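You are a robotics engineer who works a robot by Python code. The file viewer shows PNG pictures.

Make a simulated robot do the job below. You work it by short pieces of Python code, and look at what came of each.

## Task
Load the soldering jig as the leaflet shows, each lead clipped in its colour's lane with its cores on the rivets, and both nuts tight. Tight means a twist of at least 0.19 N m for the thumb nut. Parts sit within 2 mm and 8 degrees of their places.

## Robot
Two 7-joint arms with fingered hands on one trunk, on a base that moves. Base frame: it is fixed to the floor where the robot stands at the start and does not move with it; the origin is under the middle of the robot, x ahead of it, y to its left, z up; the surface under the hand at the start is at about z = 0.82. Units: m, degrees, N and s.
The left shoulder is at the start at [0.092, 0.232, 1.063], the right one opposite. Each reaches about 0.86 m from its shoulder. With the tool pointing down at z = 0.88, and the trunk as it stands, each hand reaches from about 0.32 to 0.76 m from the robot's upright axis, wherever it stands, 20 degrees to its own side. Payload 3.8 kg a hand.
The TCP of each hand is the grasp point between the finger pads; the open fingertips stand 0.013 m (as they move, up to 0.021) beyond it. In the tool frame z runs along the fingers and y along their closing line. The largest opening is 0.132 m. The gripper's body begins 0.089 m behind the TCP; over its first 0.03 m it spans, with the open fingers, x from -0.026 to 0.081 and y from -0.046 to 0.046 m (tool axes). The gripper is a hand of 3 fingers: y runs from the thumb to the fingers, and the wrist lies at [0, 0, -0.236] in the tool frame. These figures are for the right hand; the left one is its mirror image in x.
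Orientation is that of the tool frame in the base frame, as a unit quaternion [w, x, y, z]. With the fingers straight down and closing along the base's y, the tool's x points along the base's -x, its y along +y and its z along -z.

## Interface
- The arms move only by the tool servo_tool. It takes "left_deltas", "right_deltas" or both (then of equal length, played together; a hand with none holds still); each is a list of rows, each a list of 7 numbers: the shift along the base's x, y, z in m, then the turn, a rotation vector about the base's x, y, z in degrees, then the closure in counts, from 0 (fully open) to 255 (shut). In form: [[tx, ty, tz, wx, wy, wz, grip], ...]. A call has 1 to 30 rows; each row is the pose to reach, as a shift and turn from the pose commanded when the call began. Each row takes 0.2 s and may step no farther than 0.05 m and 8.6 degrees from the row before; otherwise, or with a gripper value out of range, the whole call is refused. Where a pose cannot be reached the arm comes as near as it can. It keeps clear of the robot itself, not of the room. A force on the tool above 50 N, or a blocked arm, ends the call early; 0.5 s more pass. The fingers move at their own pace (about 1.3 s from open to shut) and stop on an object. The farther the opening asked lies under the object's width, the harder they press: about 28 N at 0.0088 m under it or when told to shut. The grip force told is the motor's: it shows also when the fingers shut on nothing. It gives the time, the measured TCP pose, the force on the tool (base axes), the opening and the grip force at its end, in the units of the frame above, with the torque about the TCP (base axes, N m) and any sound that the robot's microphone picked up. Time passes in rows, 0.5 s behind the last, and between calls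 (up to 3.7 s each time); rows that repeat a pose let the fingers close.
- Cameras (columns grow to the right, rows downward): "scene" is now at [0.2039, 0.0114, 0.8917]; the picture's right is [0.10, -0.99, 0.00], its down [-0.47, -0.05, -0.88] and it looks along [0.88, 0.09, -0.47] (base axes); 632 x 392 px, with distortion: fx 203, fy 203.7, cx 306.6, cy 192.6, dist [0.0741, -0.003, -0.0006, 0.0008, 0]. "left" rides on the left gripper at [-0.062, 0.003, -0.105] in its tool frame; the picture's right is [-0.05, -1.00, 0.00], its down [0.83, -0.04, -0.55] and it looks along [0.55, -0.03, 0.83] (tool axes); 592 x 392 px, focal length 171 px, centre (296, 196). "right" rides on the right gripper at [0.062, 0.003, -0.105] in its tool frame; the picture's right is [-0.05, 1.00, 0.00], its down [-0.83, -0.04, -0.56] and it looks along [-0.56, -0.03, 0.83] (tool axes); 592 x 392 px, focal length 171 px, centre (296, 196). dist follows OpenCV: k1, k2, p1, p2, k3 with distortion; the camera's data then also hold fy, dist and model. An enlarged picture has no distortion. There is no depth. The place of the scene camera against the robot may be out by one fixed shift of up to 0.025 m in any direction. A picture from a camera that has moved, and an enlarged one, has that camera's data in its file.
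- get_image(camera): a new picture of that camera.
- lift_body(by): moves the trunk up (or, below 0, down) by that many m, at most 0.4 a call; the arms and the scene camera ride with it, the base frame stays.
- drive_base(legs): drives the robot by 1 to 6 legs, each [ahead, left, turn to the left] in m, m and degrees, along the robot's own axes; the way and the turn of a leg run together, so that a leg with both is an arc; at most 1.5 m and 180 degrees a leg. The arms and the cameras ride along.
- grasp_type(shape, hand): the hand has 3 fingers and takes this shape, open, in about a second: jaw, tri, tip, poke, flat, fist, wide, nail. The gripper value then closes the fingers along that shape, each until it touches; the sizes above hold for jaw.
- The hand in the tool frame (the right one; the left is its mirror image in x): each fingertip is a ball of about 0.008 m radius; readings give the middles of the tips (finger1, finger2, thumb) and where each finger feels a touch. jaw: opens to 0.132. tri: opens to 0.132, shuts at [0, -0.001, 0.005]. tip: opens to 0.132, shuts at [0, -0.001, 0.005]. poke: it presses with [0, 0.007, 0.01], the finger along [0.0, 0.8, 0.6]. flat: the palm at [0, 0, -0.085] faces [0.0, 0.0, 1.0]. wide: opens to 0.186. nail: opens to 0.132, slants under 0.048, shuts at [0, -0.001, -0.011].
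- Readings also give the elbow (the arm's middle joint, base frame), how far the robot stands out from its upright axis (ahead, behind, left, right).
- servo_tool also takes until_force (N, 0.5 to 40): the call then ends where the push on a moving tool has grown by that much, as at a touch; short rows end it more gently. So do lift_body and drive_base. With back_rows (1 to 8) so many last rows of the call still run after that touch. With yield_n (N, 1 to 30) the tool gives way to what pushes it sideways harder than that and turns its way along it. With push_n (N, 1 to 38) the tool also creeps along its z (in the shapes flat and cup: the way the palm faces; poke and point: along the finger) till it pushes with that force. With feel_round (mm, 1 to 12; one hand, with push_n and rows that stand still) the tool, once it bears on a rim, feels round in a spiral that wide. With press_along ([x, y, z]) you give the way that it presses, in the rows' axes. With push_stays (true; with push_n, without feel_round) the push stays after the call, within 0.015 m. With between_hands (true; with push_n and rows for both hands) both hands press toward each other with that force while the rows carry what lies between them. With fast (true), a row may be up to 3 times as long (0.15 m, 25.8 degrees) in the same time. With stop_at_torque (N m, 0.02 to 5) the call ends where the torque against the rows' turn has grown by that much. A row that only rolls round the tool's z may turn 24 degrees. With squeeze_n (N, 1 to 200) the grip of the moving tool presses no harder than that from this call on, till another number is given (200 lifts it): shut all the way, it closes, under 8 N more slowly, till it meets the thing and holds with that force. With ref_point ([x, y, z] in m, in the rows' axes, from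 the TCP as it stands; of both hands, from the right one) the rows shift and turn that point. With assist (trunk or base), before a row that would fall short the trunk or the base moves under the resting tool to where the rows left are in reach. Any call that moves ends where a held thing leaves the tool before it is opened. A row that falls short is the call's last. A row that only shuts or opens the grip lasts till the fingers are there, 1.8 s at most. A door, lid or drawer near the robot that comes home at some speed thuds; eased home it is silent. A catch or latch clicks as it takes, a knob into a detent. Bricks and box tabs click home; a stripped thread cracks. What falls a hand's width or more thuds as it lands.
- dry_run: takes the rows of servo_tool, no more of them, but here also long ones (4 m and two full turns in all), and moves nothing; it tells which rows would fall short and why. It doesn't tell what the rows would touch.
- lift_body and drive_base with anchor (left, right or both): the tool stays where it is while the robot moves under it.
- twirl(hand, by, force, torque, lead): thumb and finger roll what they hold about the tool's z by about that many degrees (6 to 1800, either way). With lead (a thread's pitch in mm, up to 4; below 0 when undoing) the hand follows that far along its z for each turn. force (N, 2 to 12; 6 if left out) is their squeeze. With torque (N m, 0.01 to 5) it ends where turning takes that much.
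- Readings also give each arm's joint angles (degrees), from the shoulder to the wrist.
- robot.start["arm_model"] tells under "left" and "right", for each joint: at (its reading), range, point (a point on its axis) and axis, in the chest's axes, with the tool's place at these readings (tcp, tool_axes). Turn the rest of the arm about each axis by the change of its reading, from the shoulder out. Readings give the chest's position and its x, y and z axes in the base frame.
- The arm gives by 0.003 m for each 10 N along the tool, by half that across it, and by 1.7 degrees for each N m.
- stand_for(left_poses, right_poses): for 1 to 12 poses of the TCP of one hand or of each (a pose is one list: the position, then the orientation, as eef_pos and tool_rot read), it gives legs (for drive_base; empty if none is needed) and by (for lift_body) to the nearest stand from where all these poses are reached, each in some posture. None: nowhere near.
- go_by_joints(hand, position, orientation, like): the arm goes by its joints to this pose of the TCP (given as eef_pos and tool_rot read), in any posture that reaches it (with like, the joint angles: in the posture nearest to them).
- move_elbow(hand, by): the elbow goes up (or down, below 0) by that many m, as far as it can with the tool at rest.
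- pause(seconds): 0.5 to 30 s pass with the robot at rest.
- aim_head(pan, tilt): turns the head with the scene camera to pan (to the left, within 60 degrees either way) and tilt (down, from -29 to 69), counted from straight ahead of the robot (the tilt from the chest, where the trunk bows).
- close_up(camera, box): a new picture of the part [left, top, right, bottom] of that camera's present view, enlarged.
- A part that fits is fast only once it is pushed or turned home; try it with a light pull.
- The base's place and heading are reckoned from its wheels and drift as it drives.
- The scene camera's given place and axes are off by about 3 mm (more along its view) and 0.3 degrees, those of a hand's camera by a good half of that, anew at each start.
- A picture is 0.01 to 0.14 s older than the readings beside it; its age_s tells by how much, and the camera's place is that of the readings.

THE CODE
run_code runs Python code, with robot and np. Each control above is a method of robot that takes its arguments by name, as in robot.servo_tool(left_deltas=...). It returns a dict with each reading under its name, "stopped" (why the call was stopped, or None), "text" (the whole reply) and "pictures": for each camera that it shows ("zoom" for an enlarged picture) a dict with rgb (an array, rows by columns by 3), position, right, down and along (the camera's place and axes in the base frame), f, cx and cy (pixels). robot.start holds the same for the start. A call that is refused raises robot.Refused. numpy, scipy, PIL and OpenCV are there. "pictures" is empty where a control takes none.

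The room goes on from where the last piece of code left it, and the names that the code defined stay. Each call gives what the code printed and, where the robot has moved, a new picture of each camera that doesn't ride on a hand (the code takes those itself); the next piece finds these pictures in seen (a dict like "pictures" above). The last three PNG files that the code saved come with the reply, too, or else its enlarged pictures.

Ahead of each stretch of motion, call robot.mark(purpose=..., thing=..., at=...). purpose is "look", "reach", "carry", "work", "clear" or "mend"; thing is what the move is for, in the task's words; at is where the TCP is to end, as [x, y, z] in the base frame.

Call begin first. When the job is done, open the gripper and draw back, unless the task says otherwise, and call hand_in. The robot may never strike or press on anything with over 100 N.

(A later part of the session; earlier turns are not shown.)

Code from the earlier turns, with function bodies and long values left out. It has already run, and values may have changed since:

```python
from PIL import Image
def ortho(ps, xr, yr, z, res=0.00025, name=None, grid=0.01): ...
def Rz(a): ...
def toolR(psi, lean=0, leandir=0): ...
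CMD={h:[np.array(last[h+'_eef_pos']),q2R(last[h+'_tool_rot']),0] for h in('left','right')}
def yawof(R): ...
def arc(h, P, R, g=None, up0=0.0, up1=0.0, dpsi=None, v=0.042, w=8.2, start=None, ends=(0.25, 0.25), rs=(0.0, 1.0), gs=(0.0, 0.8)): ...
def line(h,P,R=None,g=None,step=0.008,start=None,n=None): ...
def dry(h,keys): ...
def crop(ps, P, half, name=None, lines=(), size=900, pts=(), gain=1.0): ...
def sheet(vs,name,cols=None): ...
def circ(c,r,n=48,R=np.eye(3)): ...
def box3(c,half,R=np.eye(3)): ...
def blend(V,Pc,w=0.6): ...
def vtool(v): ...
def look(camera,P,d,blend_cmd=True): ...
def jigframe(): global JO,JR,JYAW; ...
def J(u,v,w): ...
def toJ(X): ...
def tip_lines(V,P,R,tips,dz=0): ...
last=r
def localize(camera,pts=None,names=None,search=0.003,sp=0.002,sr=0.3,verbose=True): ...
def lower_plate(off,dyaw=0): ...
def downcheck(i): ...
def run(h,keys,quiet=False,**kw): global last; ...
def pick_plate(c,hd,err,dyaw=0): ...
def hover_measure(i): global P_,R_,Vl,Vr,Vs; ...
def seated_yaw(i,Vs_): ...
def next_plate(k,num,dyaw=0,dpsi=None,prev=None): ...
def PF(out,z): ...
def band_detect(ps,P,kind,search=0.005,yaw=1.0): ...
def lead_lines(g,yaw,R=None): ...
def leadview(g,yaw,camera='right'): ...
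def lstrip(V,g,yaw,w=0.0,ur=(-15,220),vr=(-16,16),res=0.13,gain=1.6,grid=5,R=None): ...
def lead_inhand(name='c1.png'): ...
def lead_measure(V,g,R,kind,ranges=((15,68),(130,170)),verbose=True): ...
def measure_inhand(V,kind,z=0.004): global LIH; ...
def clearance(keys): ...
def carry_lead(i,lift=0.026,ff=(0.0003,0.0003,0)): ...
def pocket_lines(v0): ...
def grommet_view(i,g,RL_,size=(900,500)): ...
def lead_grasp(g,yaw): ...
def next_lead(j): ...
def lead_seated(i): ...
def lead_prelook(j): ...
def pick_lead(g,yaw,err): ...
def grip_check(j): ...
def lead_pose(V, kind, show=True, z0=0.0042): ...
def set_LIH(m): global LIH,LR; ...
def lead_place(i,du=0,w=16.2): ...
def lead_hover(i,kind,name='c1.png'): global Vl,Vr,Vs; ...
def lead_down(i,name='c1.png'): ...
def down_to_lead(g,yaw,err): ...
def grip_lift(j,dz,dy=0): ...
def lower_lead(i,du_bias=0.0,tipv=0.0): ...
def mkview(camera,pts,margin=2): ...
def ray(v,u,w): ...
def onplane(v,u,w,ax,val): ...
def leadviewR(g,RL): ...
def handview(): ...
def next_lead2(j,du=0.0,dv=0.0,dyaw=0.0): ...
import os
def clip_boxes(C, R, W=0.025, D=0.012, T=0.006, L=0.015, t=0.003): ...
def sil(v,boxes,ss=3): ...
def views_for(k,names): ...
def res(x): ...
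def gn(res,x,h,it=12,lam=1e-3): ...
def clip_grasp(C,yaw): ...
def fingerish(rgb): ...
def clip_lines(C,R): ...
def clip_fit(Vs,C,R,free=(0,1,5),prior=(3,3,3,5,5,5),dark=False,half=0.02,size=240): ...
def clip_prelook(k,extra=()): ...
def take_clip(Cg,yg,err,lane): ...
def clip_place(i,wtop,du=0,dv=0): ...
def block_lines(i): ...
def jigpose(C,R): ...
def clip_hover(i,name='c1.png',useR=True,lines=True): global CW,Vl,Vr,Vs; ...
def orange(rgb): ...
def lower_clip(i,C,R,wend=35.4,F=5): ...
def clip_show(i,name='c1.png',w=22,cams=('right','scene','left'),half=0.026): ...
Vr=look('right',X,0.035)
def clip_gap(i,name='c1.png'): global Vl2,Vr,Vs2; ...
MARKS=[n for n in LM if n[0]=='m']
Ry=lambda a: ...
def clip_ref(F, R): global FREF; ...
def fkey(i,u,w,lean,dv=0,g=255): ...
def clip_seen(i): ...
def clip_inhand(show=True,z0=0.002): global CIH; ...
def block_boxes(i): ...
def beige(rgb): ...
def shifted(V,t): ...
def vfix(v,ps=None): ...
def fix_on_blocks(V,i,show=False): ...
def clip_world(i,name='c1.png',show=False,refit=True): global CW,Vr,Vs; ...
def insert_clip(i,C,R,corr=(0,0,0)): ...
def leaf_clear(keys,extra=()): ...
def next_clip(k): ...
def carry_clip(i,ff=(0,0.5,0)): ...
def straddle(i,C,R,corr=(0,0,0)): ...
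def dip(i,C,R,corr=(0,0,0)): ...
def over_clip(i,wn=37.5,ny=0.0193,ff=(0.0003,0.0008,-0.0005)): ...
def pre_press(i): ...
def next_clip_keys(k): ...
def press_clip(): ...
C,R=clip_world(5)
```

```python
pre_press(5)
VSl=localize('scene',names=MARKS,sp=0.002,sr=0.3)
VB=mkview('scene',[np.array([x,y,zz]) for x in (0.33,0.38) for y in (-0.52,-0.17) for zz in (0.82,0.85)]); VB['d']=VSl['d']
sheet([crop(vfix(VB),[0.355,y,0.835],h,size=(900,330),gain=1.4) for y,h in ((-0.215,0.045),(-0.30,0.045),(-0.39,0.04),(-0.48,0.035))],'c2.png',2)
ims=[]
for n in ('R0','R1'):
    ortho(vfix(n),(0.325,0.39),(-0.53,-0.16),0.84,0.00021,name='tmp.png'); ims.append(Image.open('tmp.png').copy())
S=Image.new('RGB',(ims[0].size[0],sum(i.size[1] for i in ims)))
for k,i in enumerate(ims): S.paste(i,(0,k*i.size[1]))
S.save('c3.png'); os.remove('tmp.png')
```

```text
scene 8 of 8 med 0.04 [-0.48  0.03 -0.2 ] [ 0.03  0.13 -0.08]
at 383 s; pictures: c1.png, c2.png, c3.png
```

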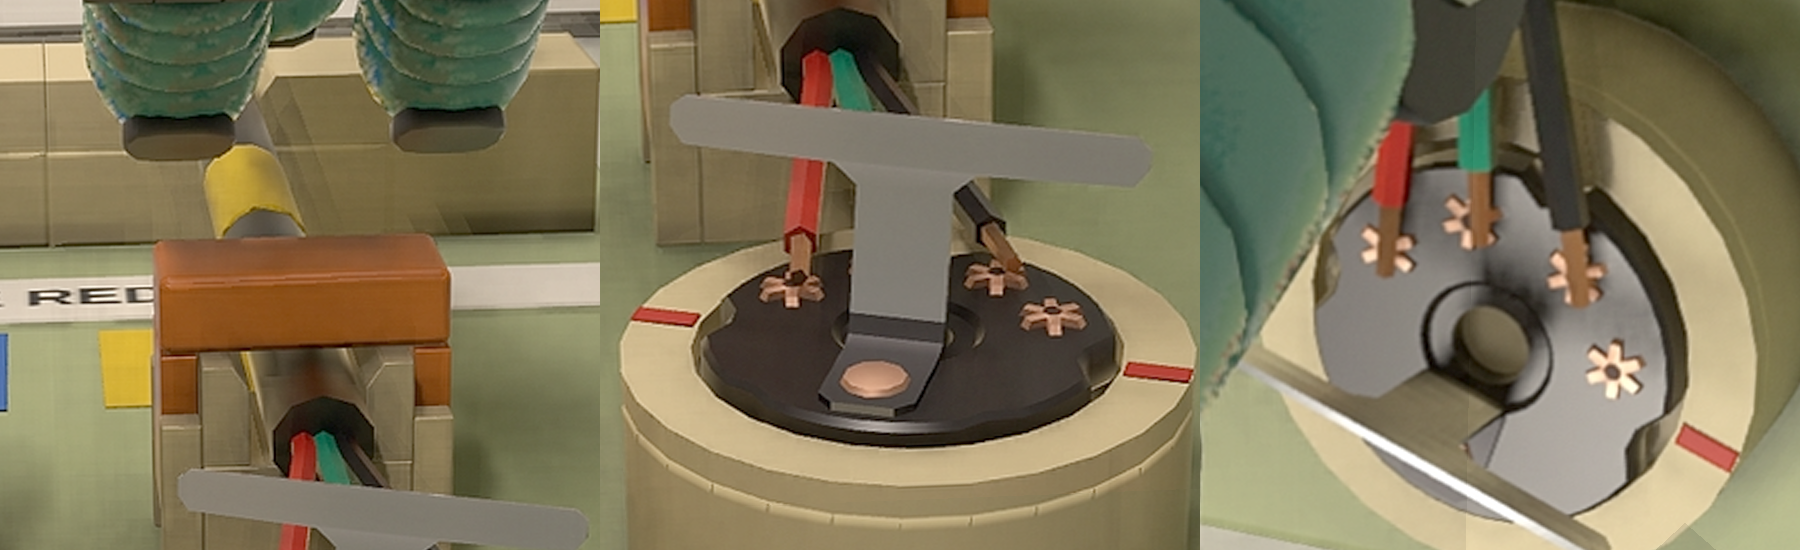

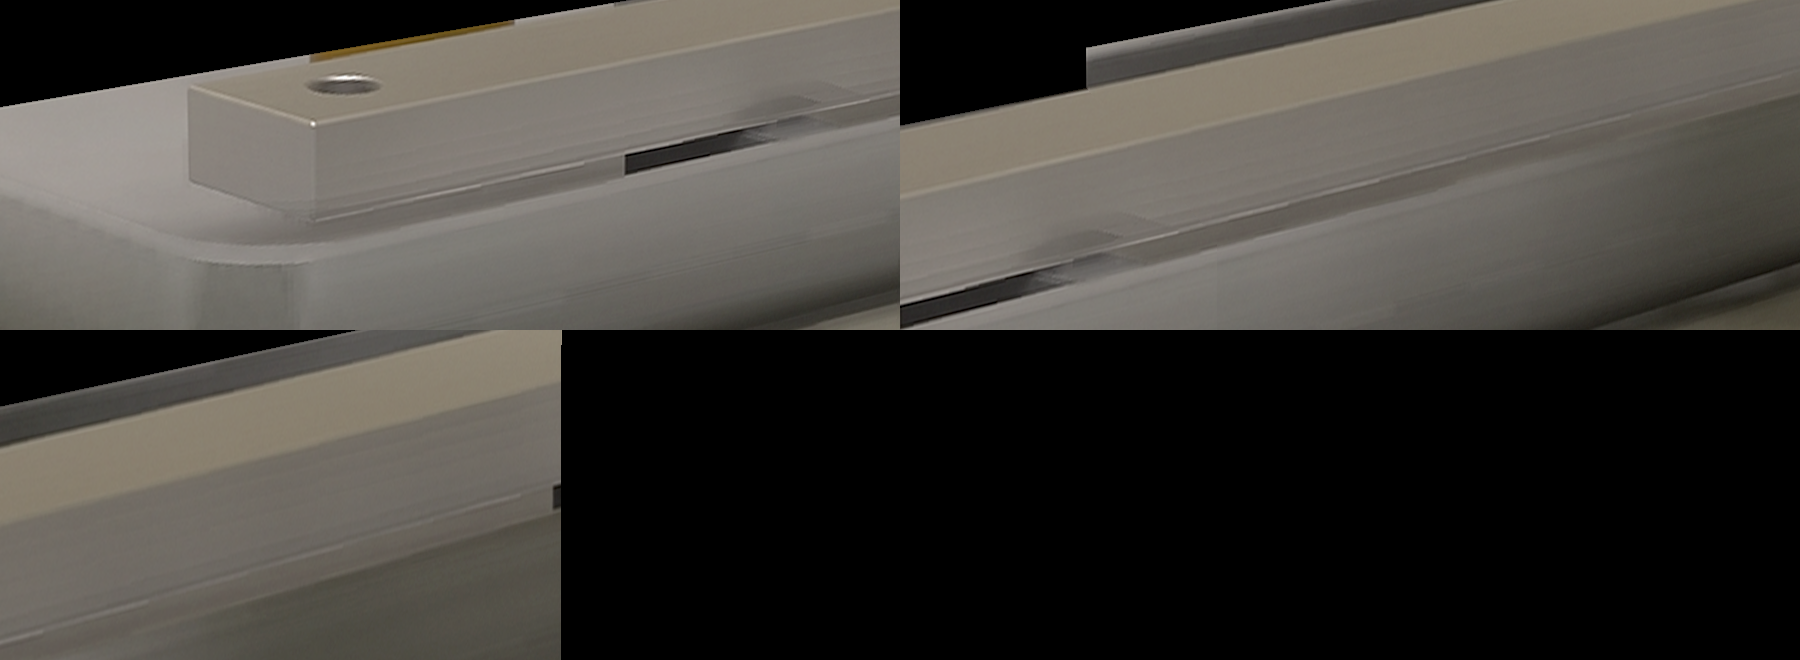

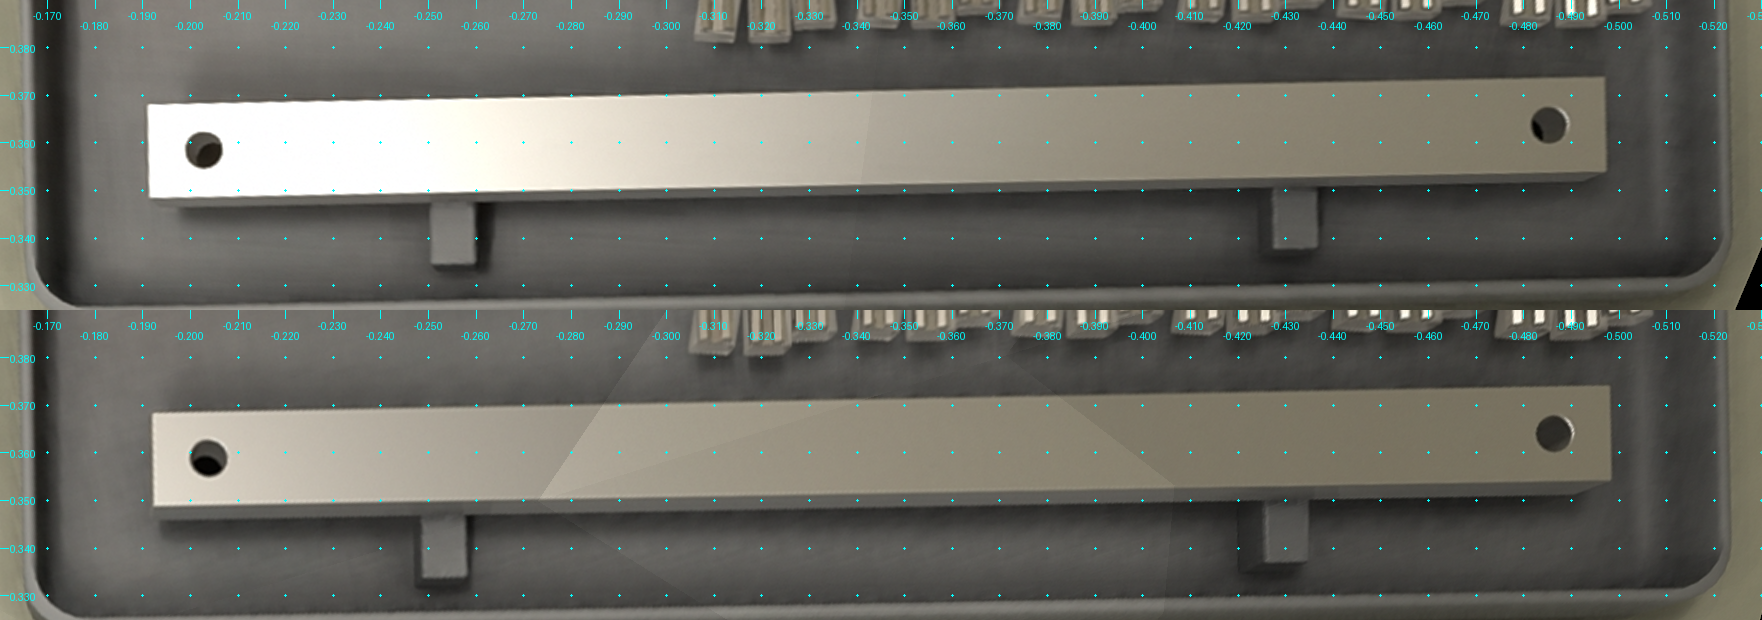

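```python
ok=press_clip(); print(ok)
BAR=np.array([0.3607,-0.3430,0.8437]); BYAW=1.08
if ok:
    Pc,Rc,_=CMD['right']; Pg=BAR+[0,0,-0.0036+0.0044]; Rg=toolR(90+BYAW)
    robot.mark(purpose="reach", thing="bar", at=Pg.tolist())
    keys=line('right',Pc+[0,0,0.014],n=1)
    keys+=arc('right',Pg+[0,0,0.03],Rg,g=209,up0=0.05,up1=0.04,ends=(0.4,0.45),v=0.045,start=keys[-1]); keys+=line('right',Pg+[0,0,0.022],start=keys[-1],n=1)
    dry('right',keys); run('right',keys)
```

```text
t 384.5 stop: None | pos [ 3.173e-01 -2.000e-04  8.733e-01] err mm [-0.3  0.3  5.6] rot err [-0.   0.3  0.1] F [-1.7, -1.5, 14.7] M [-0.05, 0.3, 0.04] w 0.0206 gf 0.0
   tips [[0.0122, 0.018, 0.0044], [-0.0121, 0.0184, 0.0036], [0.0002, -0.0202, 0.0045]] q [104.9, 68.3, -57.7, 125.7, -81.6, 97.5, 101.0]
   > right_touch: [[0.0097, 0.0162, 0.0123], [-0.0106, 0.0162, 0.0128], -]
   > right joints allow a turn about the tool's z of: [70.0, -270.0]
   > heard: snap
True
every row is in reach
t 387.5 stop: None | pos [ 0.3617 -0.3438  0.8675] err mm [ 1.  -0.8  1. ] rot err [0.2 0.  0.1] F [0.2, -0.4, -0.6] M [-0.01, 0.0, 0.02] w 0.0239 gf 0.1
   tips [[0.0119, 0.019, 0.0057], [-0.0131, 0.0192, 0.0045], [0.0, -0.0217, 0.0033]] q [88.0, 131.5, -71.1, 121.7, -69.0, 72.1, 31.9]
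   > right joints allow a turn about the tool's z of: [140.0, -200.0]
at 387 s; pictures: scene
```

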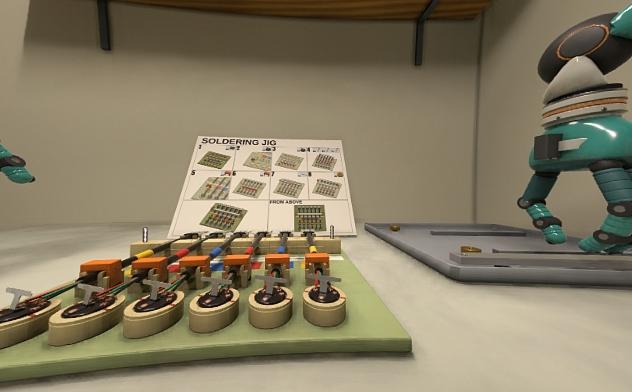

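```python
def bar_lines(C,R):
    L=[box3(C-R[:,2]*0.005,[0.01,0.152,0.005],R)]
    for s in(-1,1): L.append(circ(C+R[:,1]*0.14*s,0.0037,R=R))
    return L
def barview(C,R):
    V=mkview('right',[C+R@[a,b,c] for a in(-0.04,0.03) for b in(-0.09,0,0.16) for c in(-0.01,0.005)]); blend(V,CMD['right'][0]); return V
def bar_strip(V,C,R,w=0,res=0.14,vr=(-35,25)):
    Rb=R@Rz(90); im,out=lstrip(V,C,0,w,(-95,160),(-vr[1],-vr[0]),res,gain=1.2,grid=5,R=Rb); return im,out
Vb=barview(BAR,Rz(BYAW)); P_,R_=vtool(Vb); err=P_-CMD['right'][0]; print(np.round(err*1e3,2),yawof(R_)-yawof(CMD['right'][1]))
im,out=bar_strip(Vb,BAR,Rz(BYAW)); im.save('c1.png')
Vs2=look('scene',BAR+[0,0,0.01],0.045); Vs3=look('scene',BAR+[0,0.14,0],0.03)
sheet([crop(vfix(Vs2),BAR+[0,0,0.008],0.04,lines=bar_lines(BAR,Rz(BYAW))+tip_lines(Vs2,P_,R_,last['right_fingertips']),size=(900,550),gain=1.3),crop(vfix(Vs3),BAR+[0,0.14,0],0.025,lines=bar_lines(BAR,Rz(BYAW)),size=(900,550),gain=1.3)],'c2.png')
```

```text
[ 0.08 -0.71  1.09] 0.14325802748157912
at 387 s; pictures: c1.png, c2.png
```

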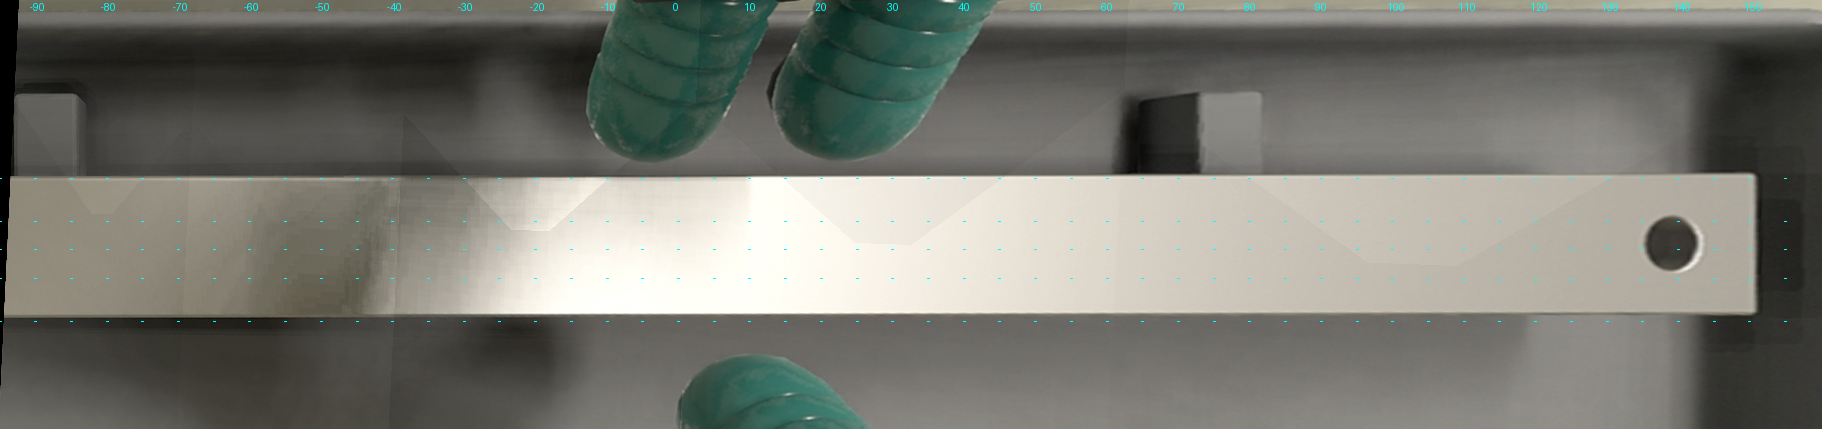

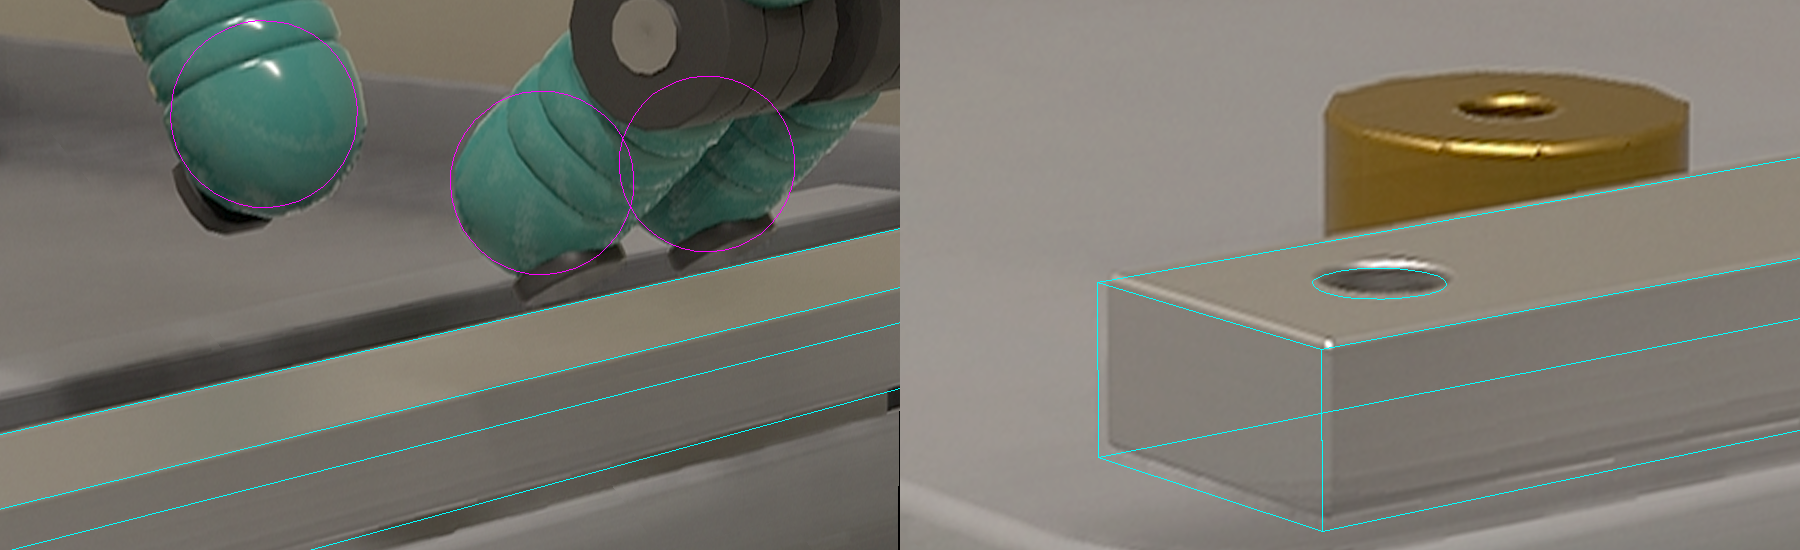

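```python
Pc,Rc,_=CMD['right']; Pg=np.array([Pc[0]-0.0009,Pc[1]+0.0002,0.8438]); Rg=Rc
keys=line('right',Pg+[0,0,0.012],Rg,n=2); keys+=line('right',Pg,Rg,start=keys[-1],n=3)
r=run('right',keys,until_force=4)
if not r['stopped']:
    run('right',[(Pg,Rg,255)]*2,squeeze_n=20)
    robot.mark(purpose="carry", thing="bar onto the studs", at=J(160,0,31).tolist())
    k=line('right',Pg+[0,0,0.004],n=2); k+=line('right',Pg+[0,0,0.012],start=k[-1],n=2); run('right',k)
```

```text
t 388.8 stop: None | pos [ 0.3611 -0.342   0.8458] err mm [1.3 0.8 2. ] rot err [0.2 0.1 0.1] F [-1.1, 0.2, -0.2] M [0.0, 0.0, 0.03] w 0.0239 gf 0.1
   tips [[0.0119, 0.019, 0.0057], [-0.0131, 0.0192, 0.0045], [0.0, -0.0217, 0.0033]] q [86.1, 130.3, -73.3, 122.6, -71.1, 68.1, 33.0]
   > right joints allow a turn about the tool's z of: [140.0, -200.0]
t 389.9 stop: None | pos [ 0.3611 -0.342   0.8455] err mm [1.3 0.8 1.7] rot err [0.2 0.  0.1] F [0.6, 0.3, 0.7] M [-0.01, 0.01, 0.0] w 0.0177 gf 19.3
   tips [[0.0114, 0.0137, 0.0055], [-0.0122, 0.0151, 0.0052], [0.0, -0.0159, 0.003]] q [86.1, 130.3, -73.3, 122.6, -71.2, 68.0, 33.0]
   > left_mean force: [0.4, 0.01, -0.18]
   > right_mean force: [-0.31, 0.11, 0.02]
   > right_touch: [[0.0116, 0.0103, 0.0049], [-0.0113, 0.0097, 0.0052], [0.0009, -0.0105, 0.0035]]
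   > right joints allow a turn about the tool's z of: [140.0, -200.0]
t 391.0 stop: None | pos [ 0.361  -0.3427  0.8562] err mm [1.2 0.1 0.4] rot err [0.2 0.  0.1] F [-0.5, 0.4, -1.2] M [-0.03, 0.01, -0.02] w 0.0174 gf 20.4
   tips [[0.0114, 0.0137, 0.0055], [-0.0122, 0.0151, 0.0052], [0.0, -0.0159, 0.003]] q [86.6, 131.1, -71.8, 122.3, -69.9, 69.9, 32.4]
   > right_touch: [[0.0117, 0.0102, 0.0054], [-0.0121, 0.01, 0.0049], [-0.0006, -0.0105, 0.0024]]
   > right joints allow a turn about the tool's z of: [140.0, -200.0]
at 391 s; pictures: scene
```

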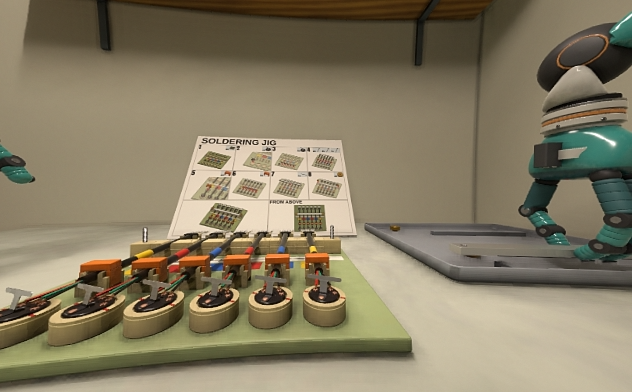

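```python
Pc,Rc,_=CMD['right']; Vb=barview(Pc,Rc@toolR(90).T); P_,R_=vtool(Vb); print(np.round((P_-Pc)*1e3,2))
C=P_+R_@[0,-0.0002,0.0008]; R=R_@toolR(90).T
im,out=bar_strip(Vb,C,R); im.save('c1.png')
Vs2=look('scene',C,0.045); Vs3=look('scene',C+R@[0,0.14,0],0.03)
sheet([crop(vfix(Vs2),C,0.04,lines=bar_lines(C,R)+tip_lines(Vs2,P_,R_,last['right_fingertips']),size=(900,550),gain=1.3),crop(vfix(Vs3),C+R@[0,0.14,0],0.025,lines=bar_lines(C,R),size=(900,550),gain=1.3)],'c2.png')
```

```text
[ 0.42 -0.22  0.27]
at 391 s; pictures: c1.png, c2.png
```

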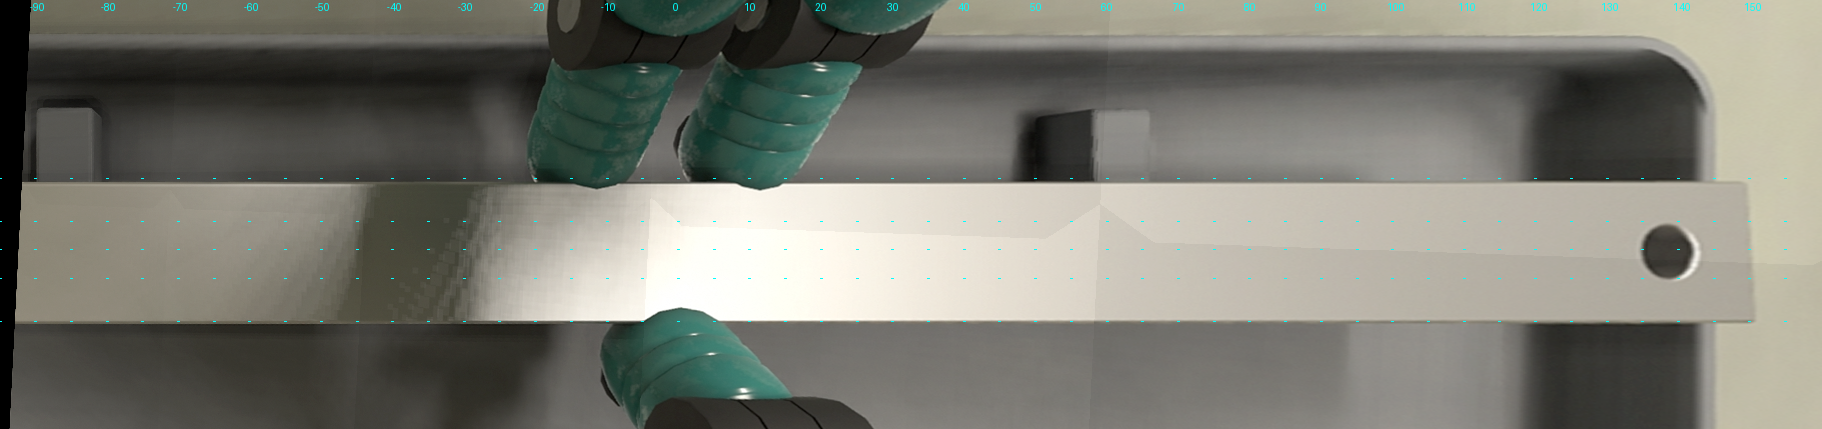

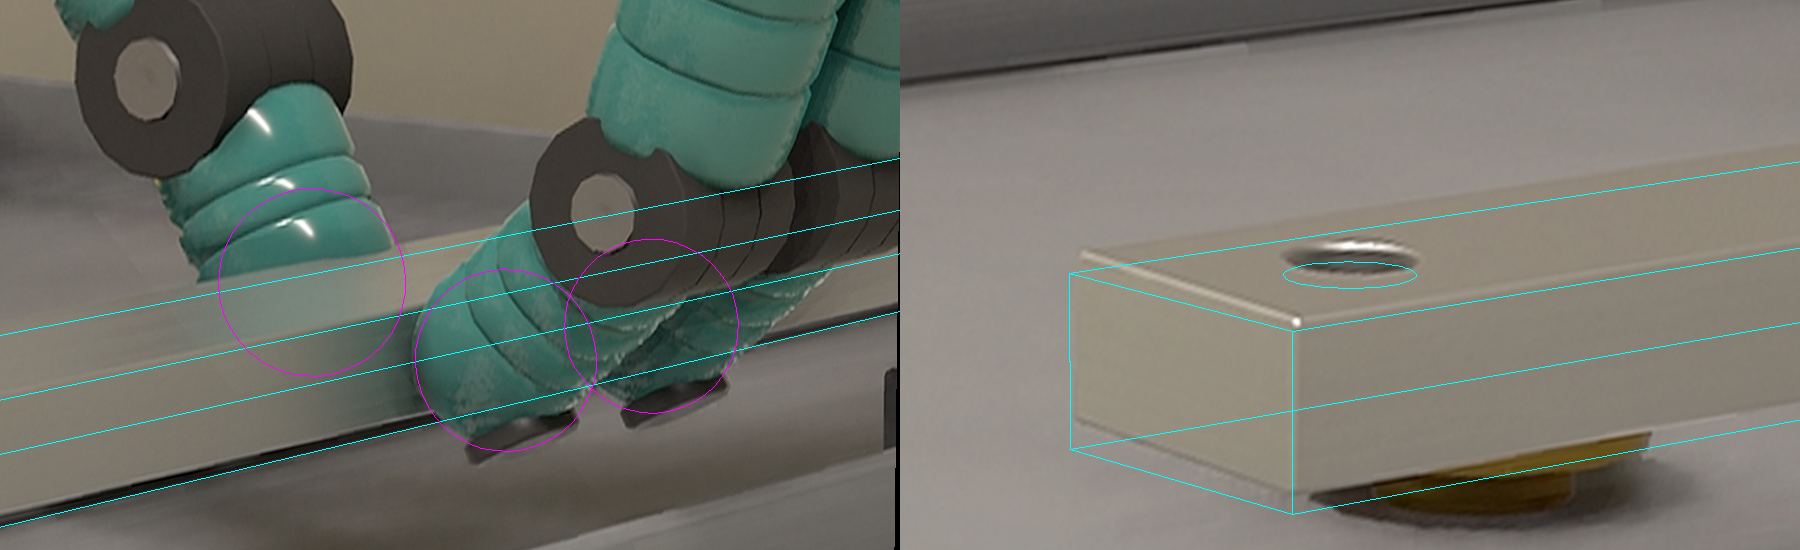

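```python
Vs=localize('scene',names=MARKS,sp=0.002,sr=0.3); Vl=localize('left',names=MARKS,sp=0.001,sr=0.05)
def stud_lines(s):
    L=[(circ(J(160,140*s,w),0.0025),(255,255,0)) for w in (20.7,41.7)]; L.append((box3(J(160,0,10.35),[0.01,0.152,0.01035],JR),(255,255,0))); return L
o=[]
for V,c in ((Vs,'scene'),(Vl,'left')):
    for s in (1,-1):
        X=J(160,140*s,30); V['ps']=look(c,X,0.025)['ps']; o.append(crop(vfix(V),X,0.016,lines=stud_lines(s),size=(450,500),gain=1.3))
sheet(o,'c1.png')
```

```text
scene 8 of 8 med 0.03 [-0.5  -0.03 -0.2 ] [ 0.03  0.13 -0.07]
left 2 of 2 med 0.06 [-0.25 -0.7  -0.  ] [ 0.01 -0.01  0.01]
at 391 s; pictures: c1.png
```

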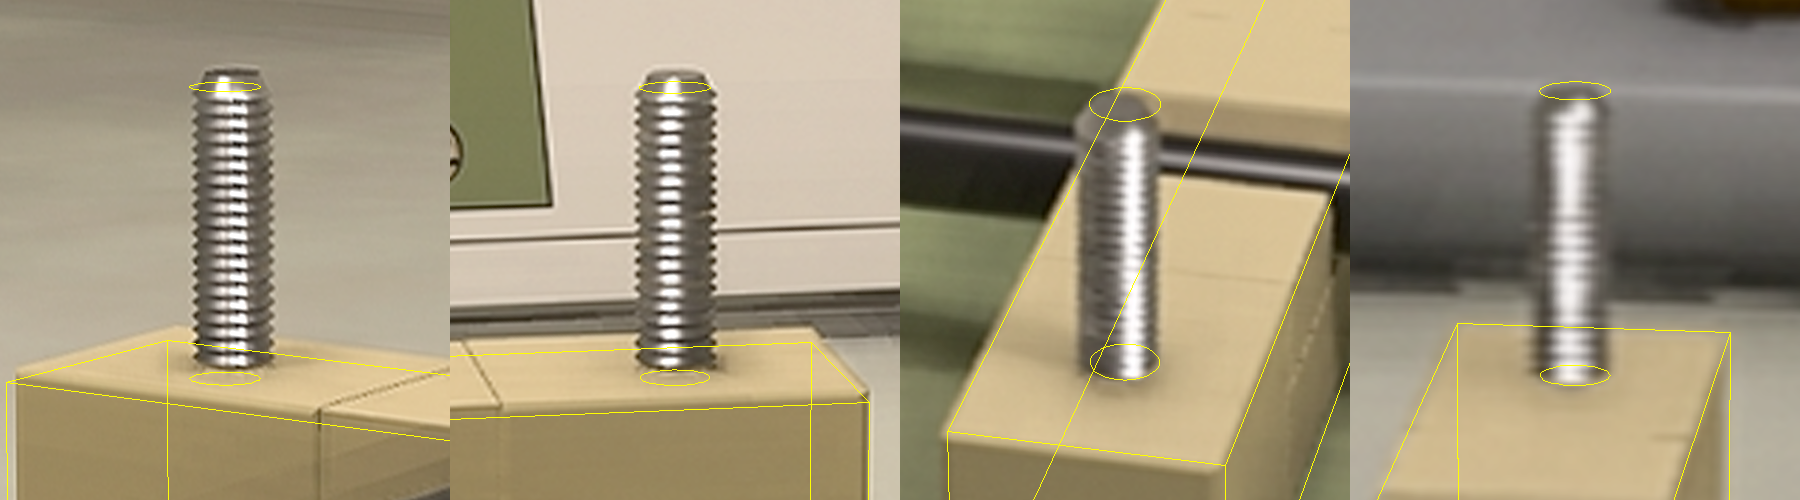

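```python
BIH=(np.array([0.001,-0.0005,0.0008]),toolR(90).T@Rz(0.04)@Ry(-2.0))
def bar_key(w,du=0,dv=0,dyaw=0,g=255):
    Rt=JR@Rz(dyaw)@BIH[1].T; return (J(160.3+du,dv,w)-Rt@BIH[0],Rt,g)
Pp,Rp,_=bar_key(56.5,0,0.5)
keys=arc('right',Pp+[0,0,0.008],Rp,up0=0.085,up1=0.035,v=0.036,ends=(0.3,0.35)); keys+=line('right',Pp,start=keys[-1],n=2)
print(len(keys),[toJ(k[0]).round().tolist() for k in keys]); dry('right',keys)
```

```text
18 [[108.0, -445.0, 34.0], [110.0, -432.0, 49.0], [113.0, -401.0, 64.0], [117.0, -368.0, 73.0], [121.0, -334.0, 80.0], [125.0, -300.0, 84.0], [129.0, -266.0, 87.0], [133.0, -232.0, 89.0], [137.0, -197.0, 90.0], [141.0, -163.0, 90.0], [145.0, -129.0, 90.0], [149.0, -94.0, 88.0], [153.0, -60.0, 85.0], [157.0, -26.0, 79.0], [159.0, -7.0, 73.0], [160.0, 2.0, 65.0], [160.0, 2.0, 61.0], [160.0, 2.0, 57.0]]
every row is in reach
at 391 s; pictures: scene
```

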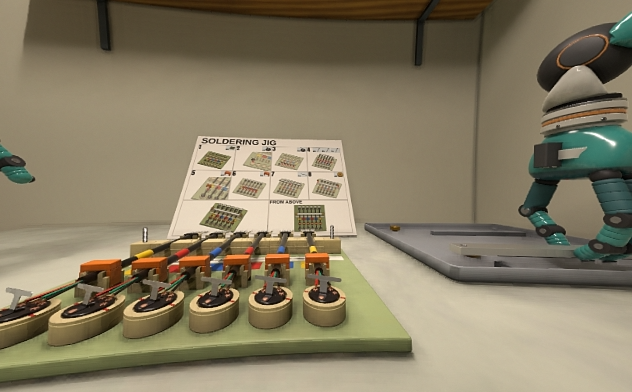

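```python
run('right',keys);
```

```text
t 395.1 stop: None | pos [0.4016 0.1068 0.8895] err mm [ 1.8 -0.6 -0. ] rot err [ 0.1 -0.3 -0. ] F [-0.2, 0.7, -1.5] M [0.01, -0.01, -0.02] w 0.0173 gf 19.7
   tips [[0.0114, 0.0137, 0.0055], [-0.0122, 0.0151, 0.0052], [0.0, -0.0159, 0.003]] q [116.2, 50.7, -65.7, 92.5, -83.4, 99.1, 87.4]
   > right_touch: [[0.0118, 0.01, 0.0046], [-0.0122, 0.0098, 0.0044], [-0.0006, -0.0104, 0.0028]]
   > right joints allow a turn about the tool's z of: [80.0, -260.0]
at 395 s; pictures: scene
```

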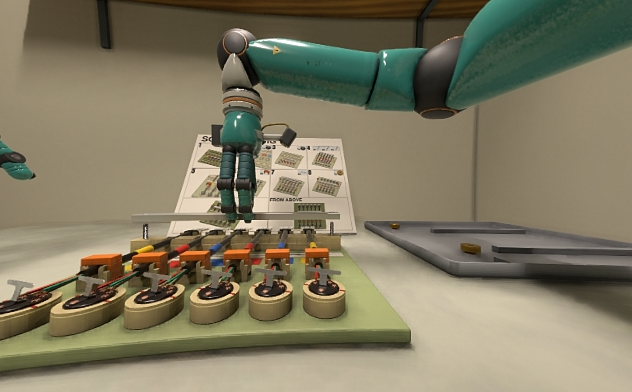

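```python
def bar_hover(name='c1.png',adj=None):
    global Vr,Vs,Vl,BW
    Pc,Rc,_=CMD['right']
    if adj is None:
        Vr=mkview('right',[J(u,v,w) for u in(120,200) for v in(-90,0,160) for w in(10,58)]); blend(Vr,Pc)
        Vs=localize('scene',names=MARKS,sp=0.002,sr=0.3); Vs['ps']=look('scene',J(160,140,40),0.03)['ps']+look('scene',J(160,-140,40),0.03)['ps']
        Vl=look('left',J(160,140,40),0.035); Vl['ps']+=look('left',J(160,-140,40),0.035)['ps']
    P_,R_=vtool(Vr); C,R=P_+R_@BIH[0],R_@BIH[1]; print('tool-cmd',np.round((P_-Pc)*1e3,2),'bar',toJ(C),[toJ(C+R[:,1]*0.14*s) for s in(1,-1)]); BW=(C,R)
    L=bar_lines(C,R)+[circ(C+R[:,1]*0.14*s-R[:,2]*0.01,0.0037,R=R) for s in(1,-1)]+stud_lines(1)+stud_lines(-1)[:2]; wm=(toJ(C)[2]+24)/2
    sheet([crop(vfix(Vs),J(160,140,wm),0.02,lines=L,size=(600,700),gain=1.2),crop(vfix(Vs),J(160,-140,wm),0.02,lines=L,size=(600,700),gain=1.2),crop(vfix(Vl),J(160,143,wm),0.02,lines=L,size=(600,700),gain=1.2)],name)
    ims=[bar_strip(Vr,J(160.3,0,w),JR,res=0.14,vr=(-22,22))[0] for w in (toJ(C)[2],20.7)]
    S=Image.new('RGB',(ims[0].size[0],sum(i.size[1] for i in ims)))
    for k,i in enumerate(ims): S.paste(i,(0,k*i.size[1]))
    S.save('c2.png')
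bar_hover()
```

```text
scene 7 of 7 med 0.06 [-0.45 -0.03 -0.13] [ 0.02  0.12 -0.08]
tool-cmd [0.51 0.04 0.43] bar [160.8   0.5  56.9] [array([160.9, 140.5,  57.3]), array([ 160.7, -139.5,   56.6])]
at 395 s; pictures: c1.png, c2.png
```

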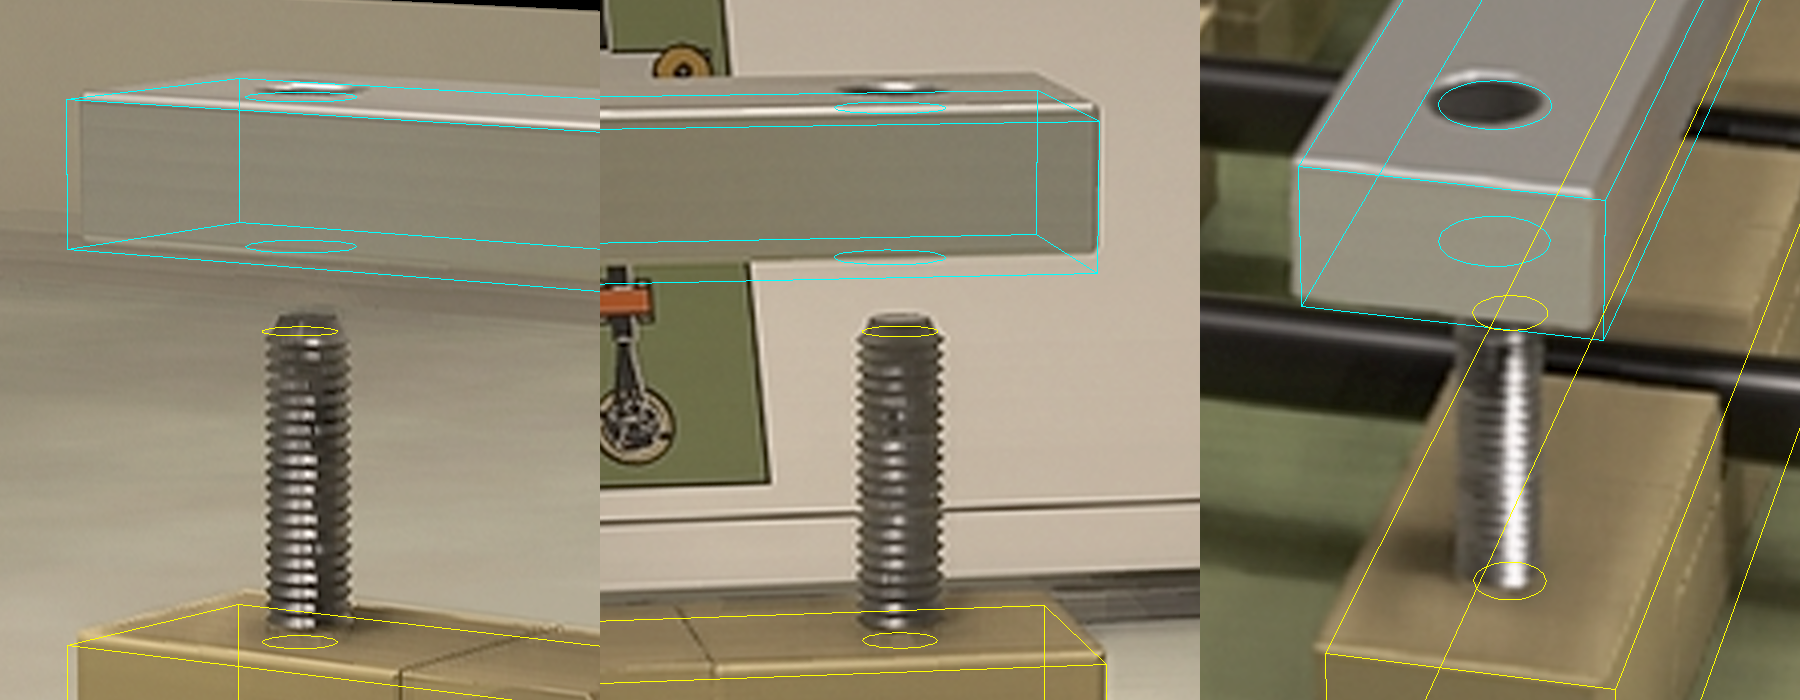

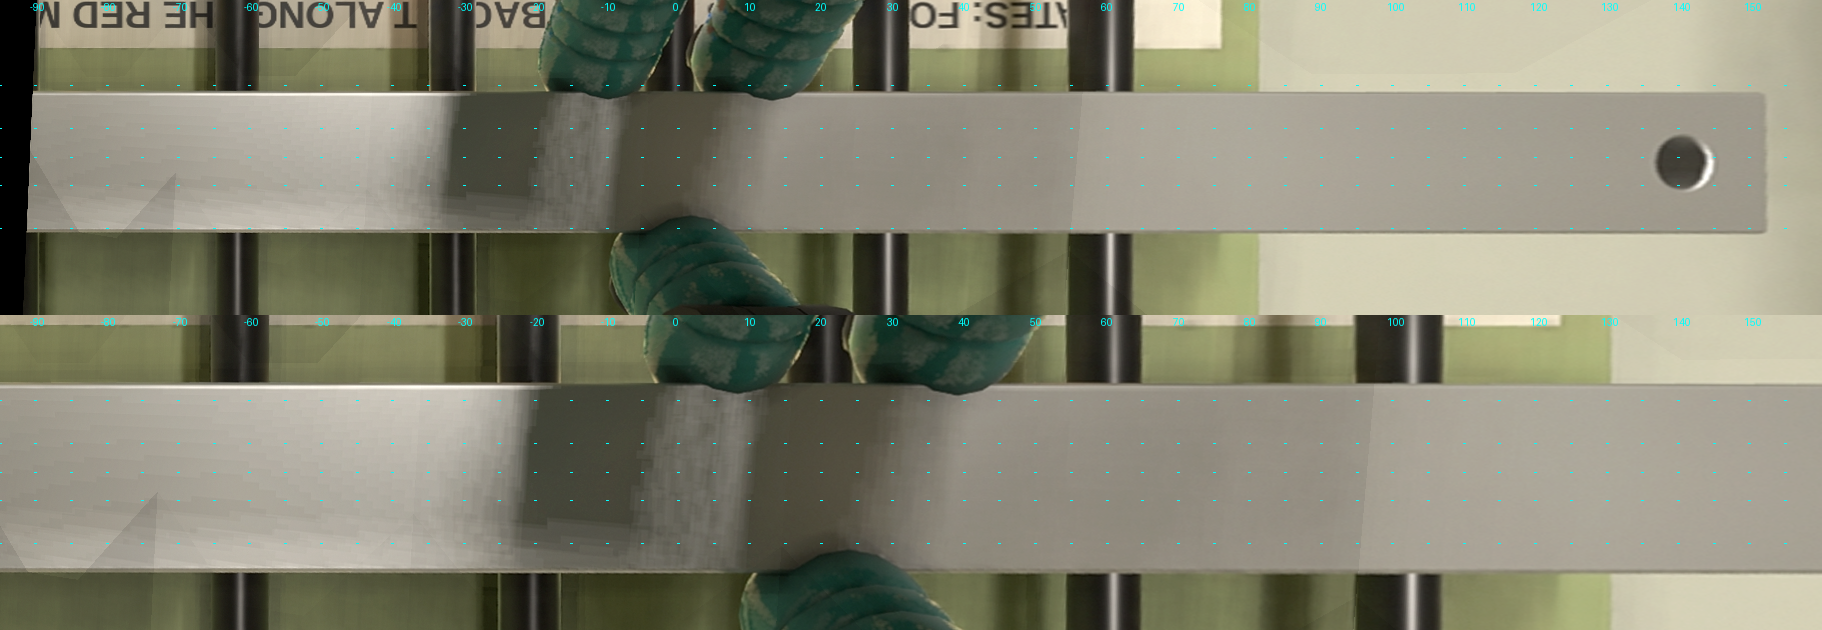

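```python
Pc,Rc,_=CMD['right']; P1=Pc+JR@np.array([-0.0009,-0.0002,0])
keys=[(P1-[0,0,d*1e-3],Rc,255) for d in (2,4,6,8.5,12,16,20,23,25,26.3,27.3)]
r=run('right',keys,until_force=4); print(toJ(CMD['right'][0]))
```

```text
t 397.5 stop: None | pos [0.4003 0.1072 0.8637] err mm [ 1.4 -0.   1.5] rot err [ 0.1  0.2 -0. ] F [-0.7, 0.4, 2.4] M [0.01, -0.06, -0.01] w 0.0165 gf 19.8
   tips [[0.0114, 0.0137, 0.0055], [-0.0122, 0.0151, 0.0052], [0.0, -0.0159, 0.003]] q [113.7, 50.4, -66.5, 93.3, -85.1, 96.9, 87.5]
   > right_touch: [[0.0121, 0.0103, 0.005], [-0.0121, 0.0099, 0.0054], [-0.0002, -0.0092, 0.0035]]
   > right joints allow a turn about the tool's z of: [80.0, -260.0]
[158.9   1.3  30. ]
at 398 s; pictures: scene
```

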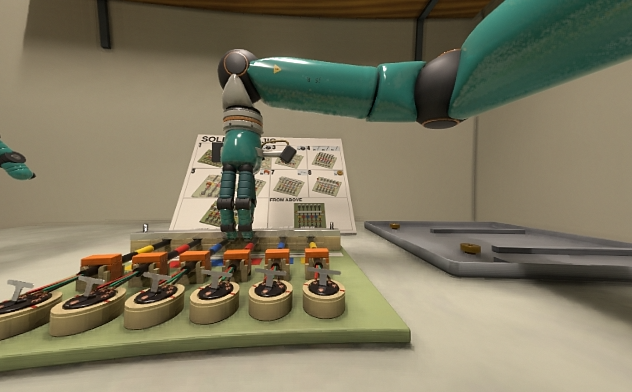

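```python
o=[crop(vfix(look('scene',J(160,v,28),0.03)),J(160,v,28),0.024,size=(450,450),gain=1.3) for v in (140,0,-140)]+[crop(vfix(look('left',J(160,143,28),0.03)),J(160,143,28),0.024,size=(450,450),gain=1.3)]
sheet(o,'c1.png')
```

```text
at 398 s; pictures: c1.png
```

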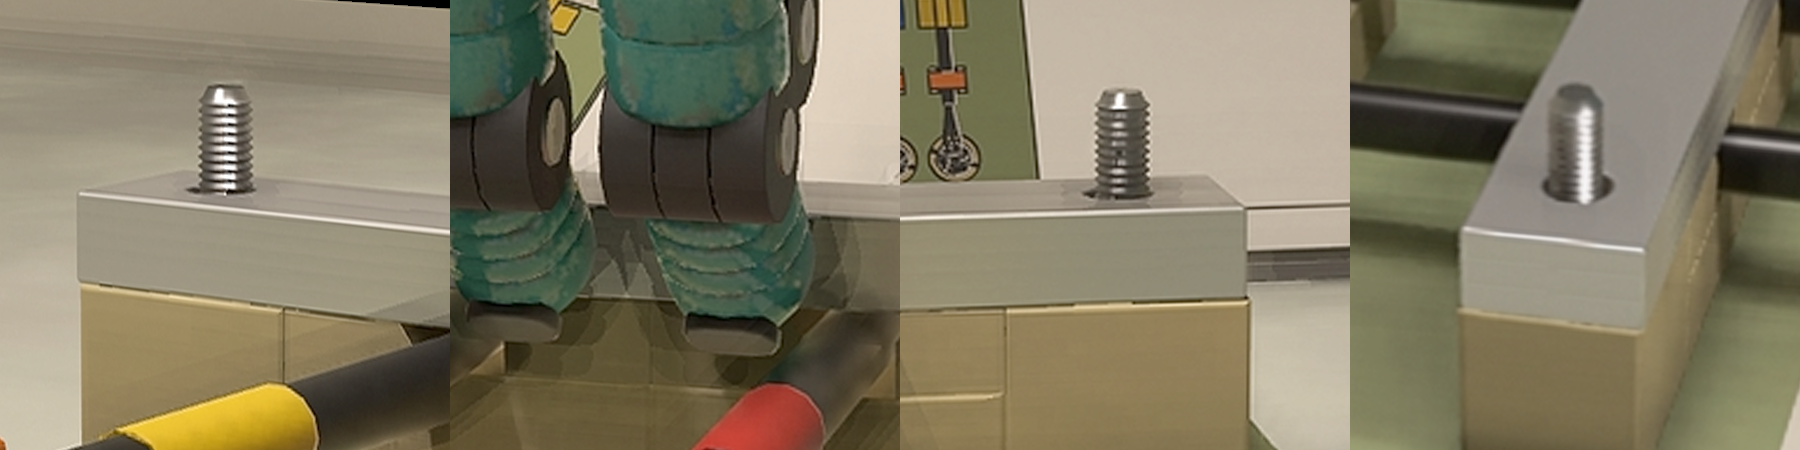

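```python
def nut_lines(C,R=np.eye(3),D=0.024,H=0.009,d=0.0135,h=0.004):
    return [circ(C,D/2,R=R),circ(C,0.0035,R=R),circ(C-R[:,2]*H,D/2,R=R),circ(C-R[:,2]*(H+h),d/2,R=R)]
ims=[]
for n in ('R1','R2','R3'):
    ortho(vfix(n),(0.37,0.46),(-0.33,-0.22),0.8375,0.00019,name='tmp.png'); ims.append(Image.open('tmp.png').copy())
S=Image.new('RGB',(sum(i.size[0] for i in ims),ims[0].size[1])); x=0
for i in ims: S.paste(i,(x,0)); x+=i.size[0]
S.save('c1.png'); os.remove('tmp.png')
NUT=[np.array([0.4155,-0.2603,0.8380]),np.array([0.6195,-0.2322,0.8385])]
o=[crop(vfix(look('scene',N,0.03)),N-[0,0,0.006],0.02,lines=nut_lines(N),size=(800,500),gain=1.4) for N in NUT]
sheet(o,'c2.png')
```

```text
at 398 s; pictures: c1.png, c2.png
```

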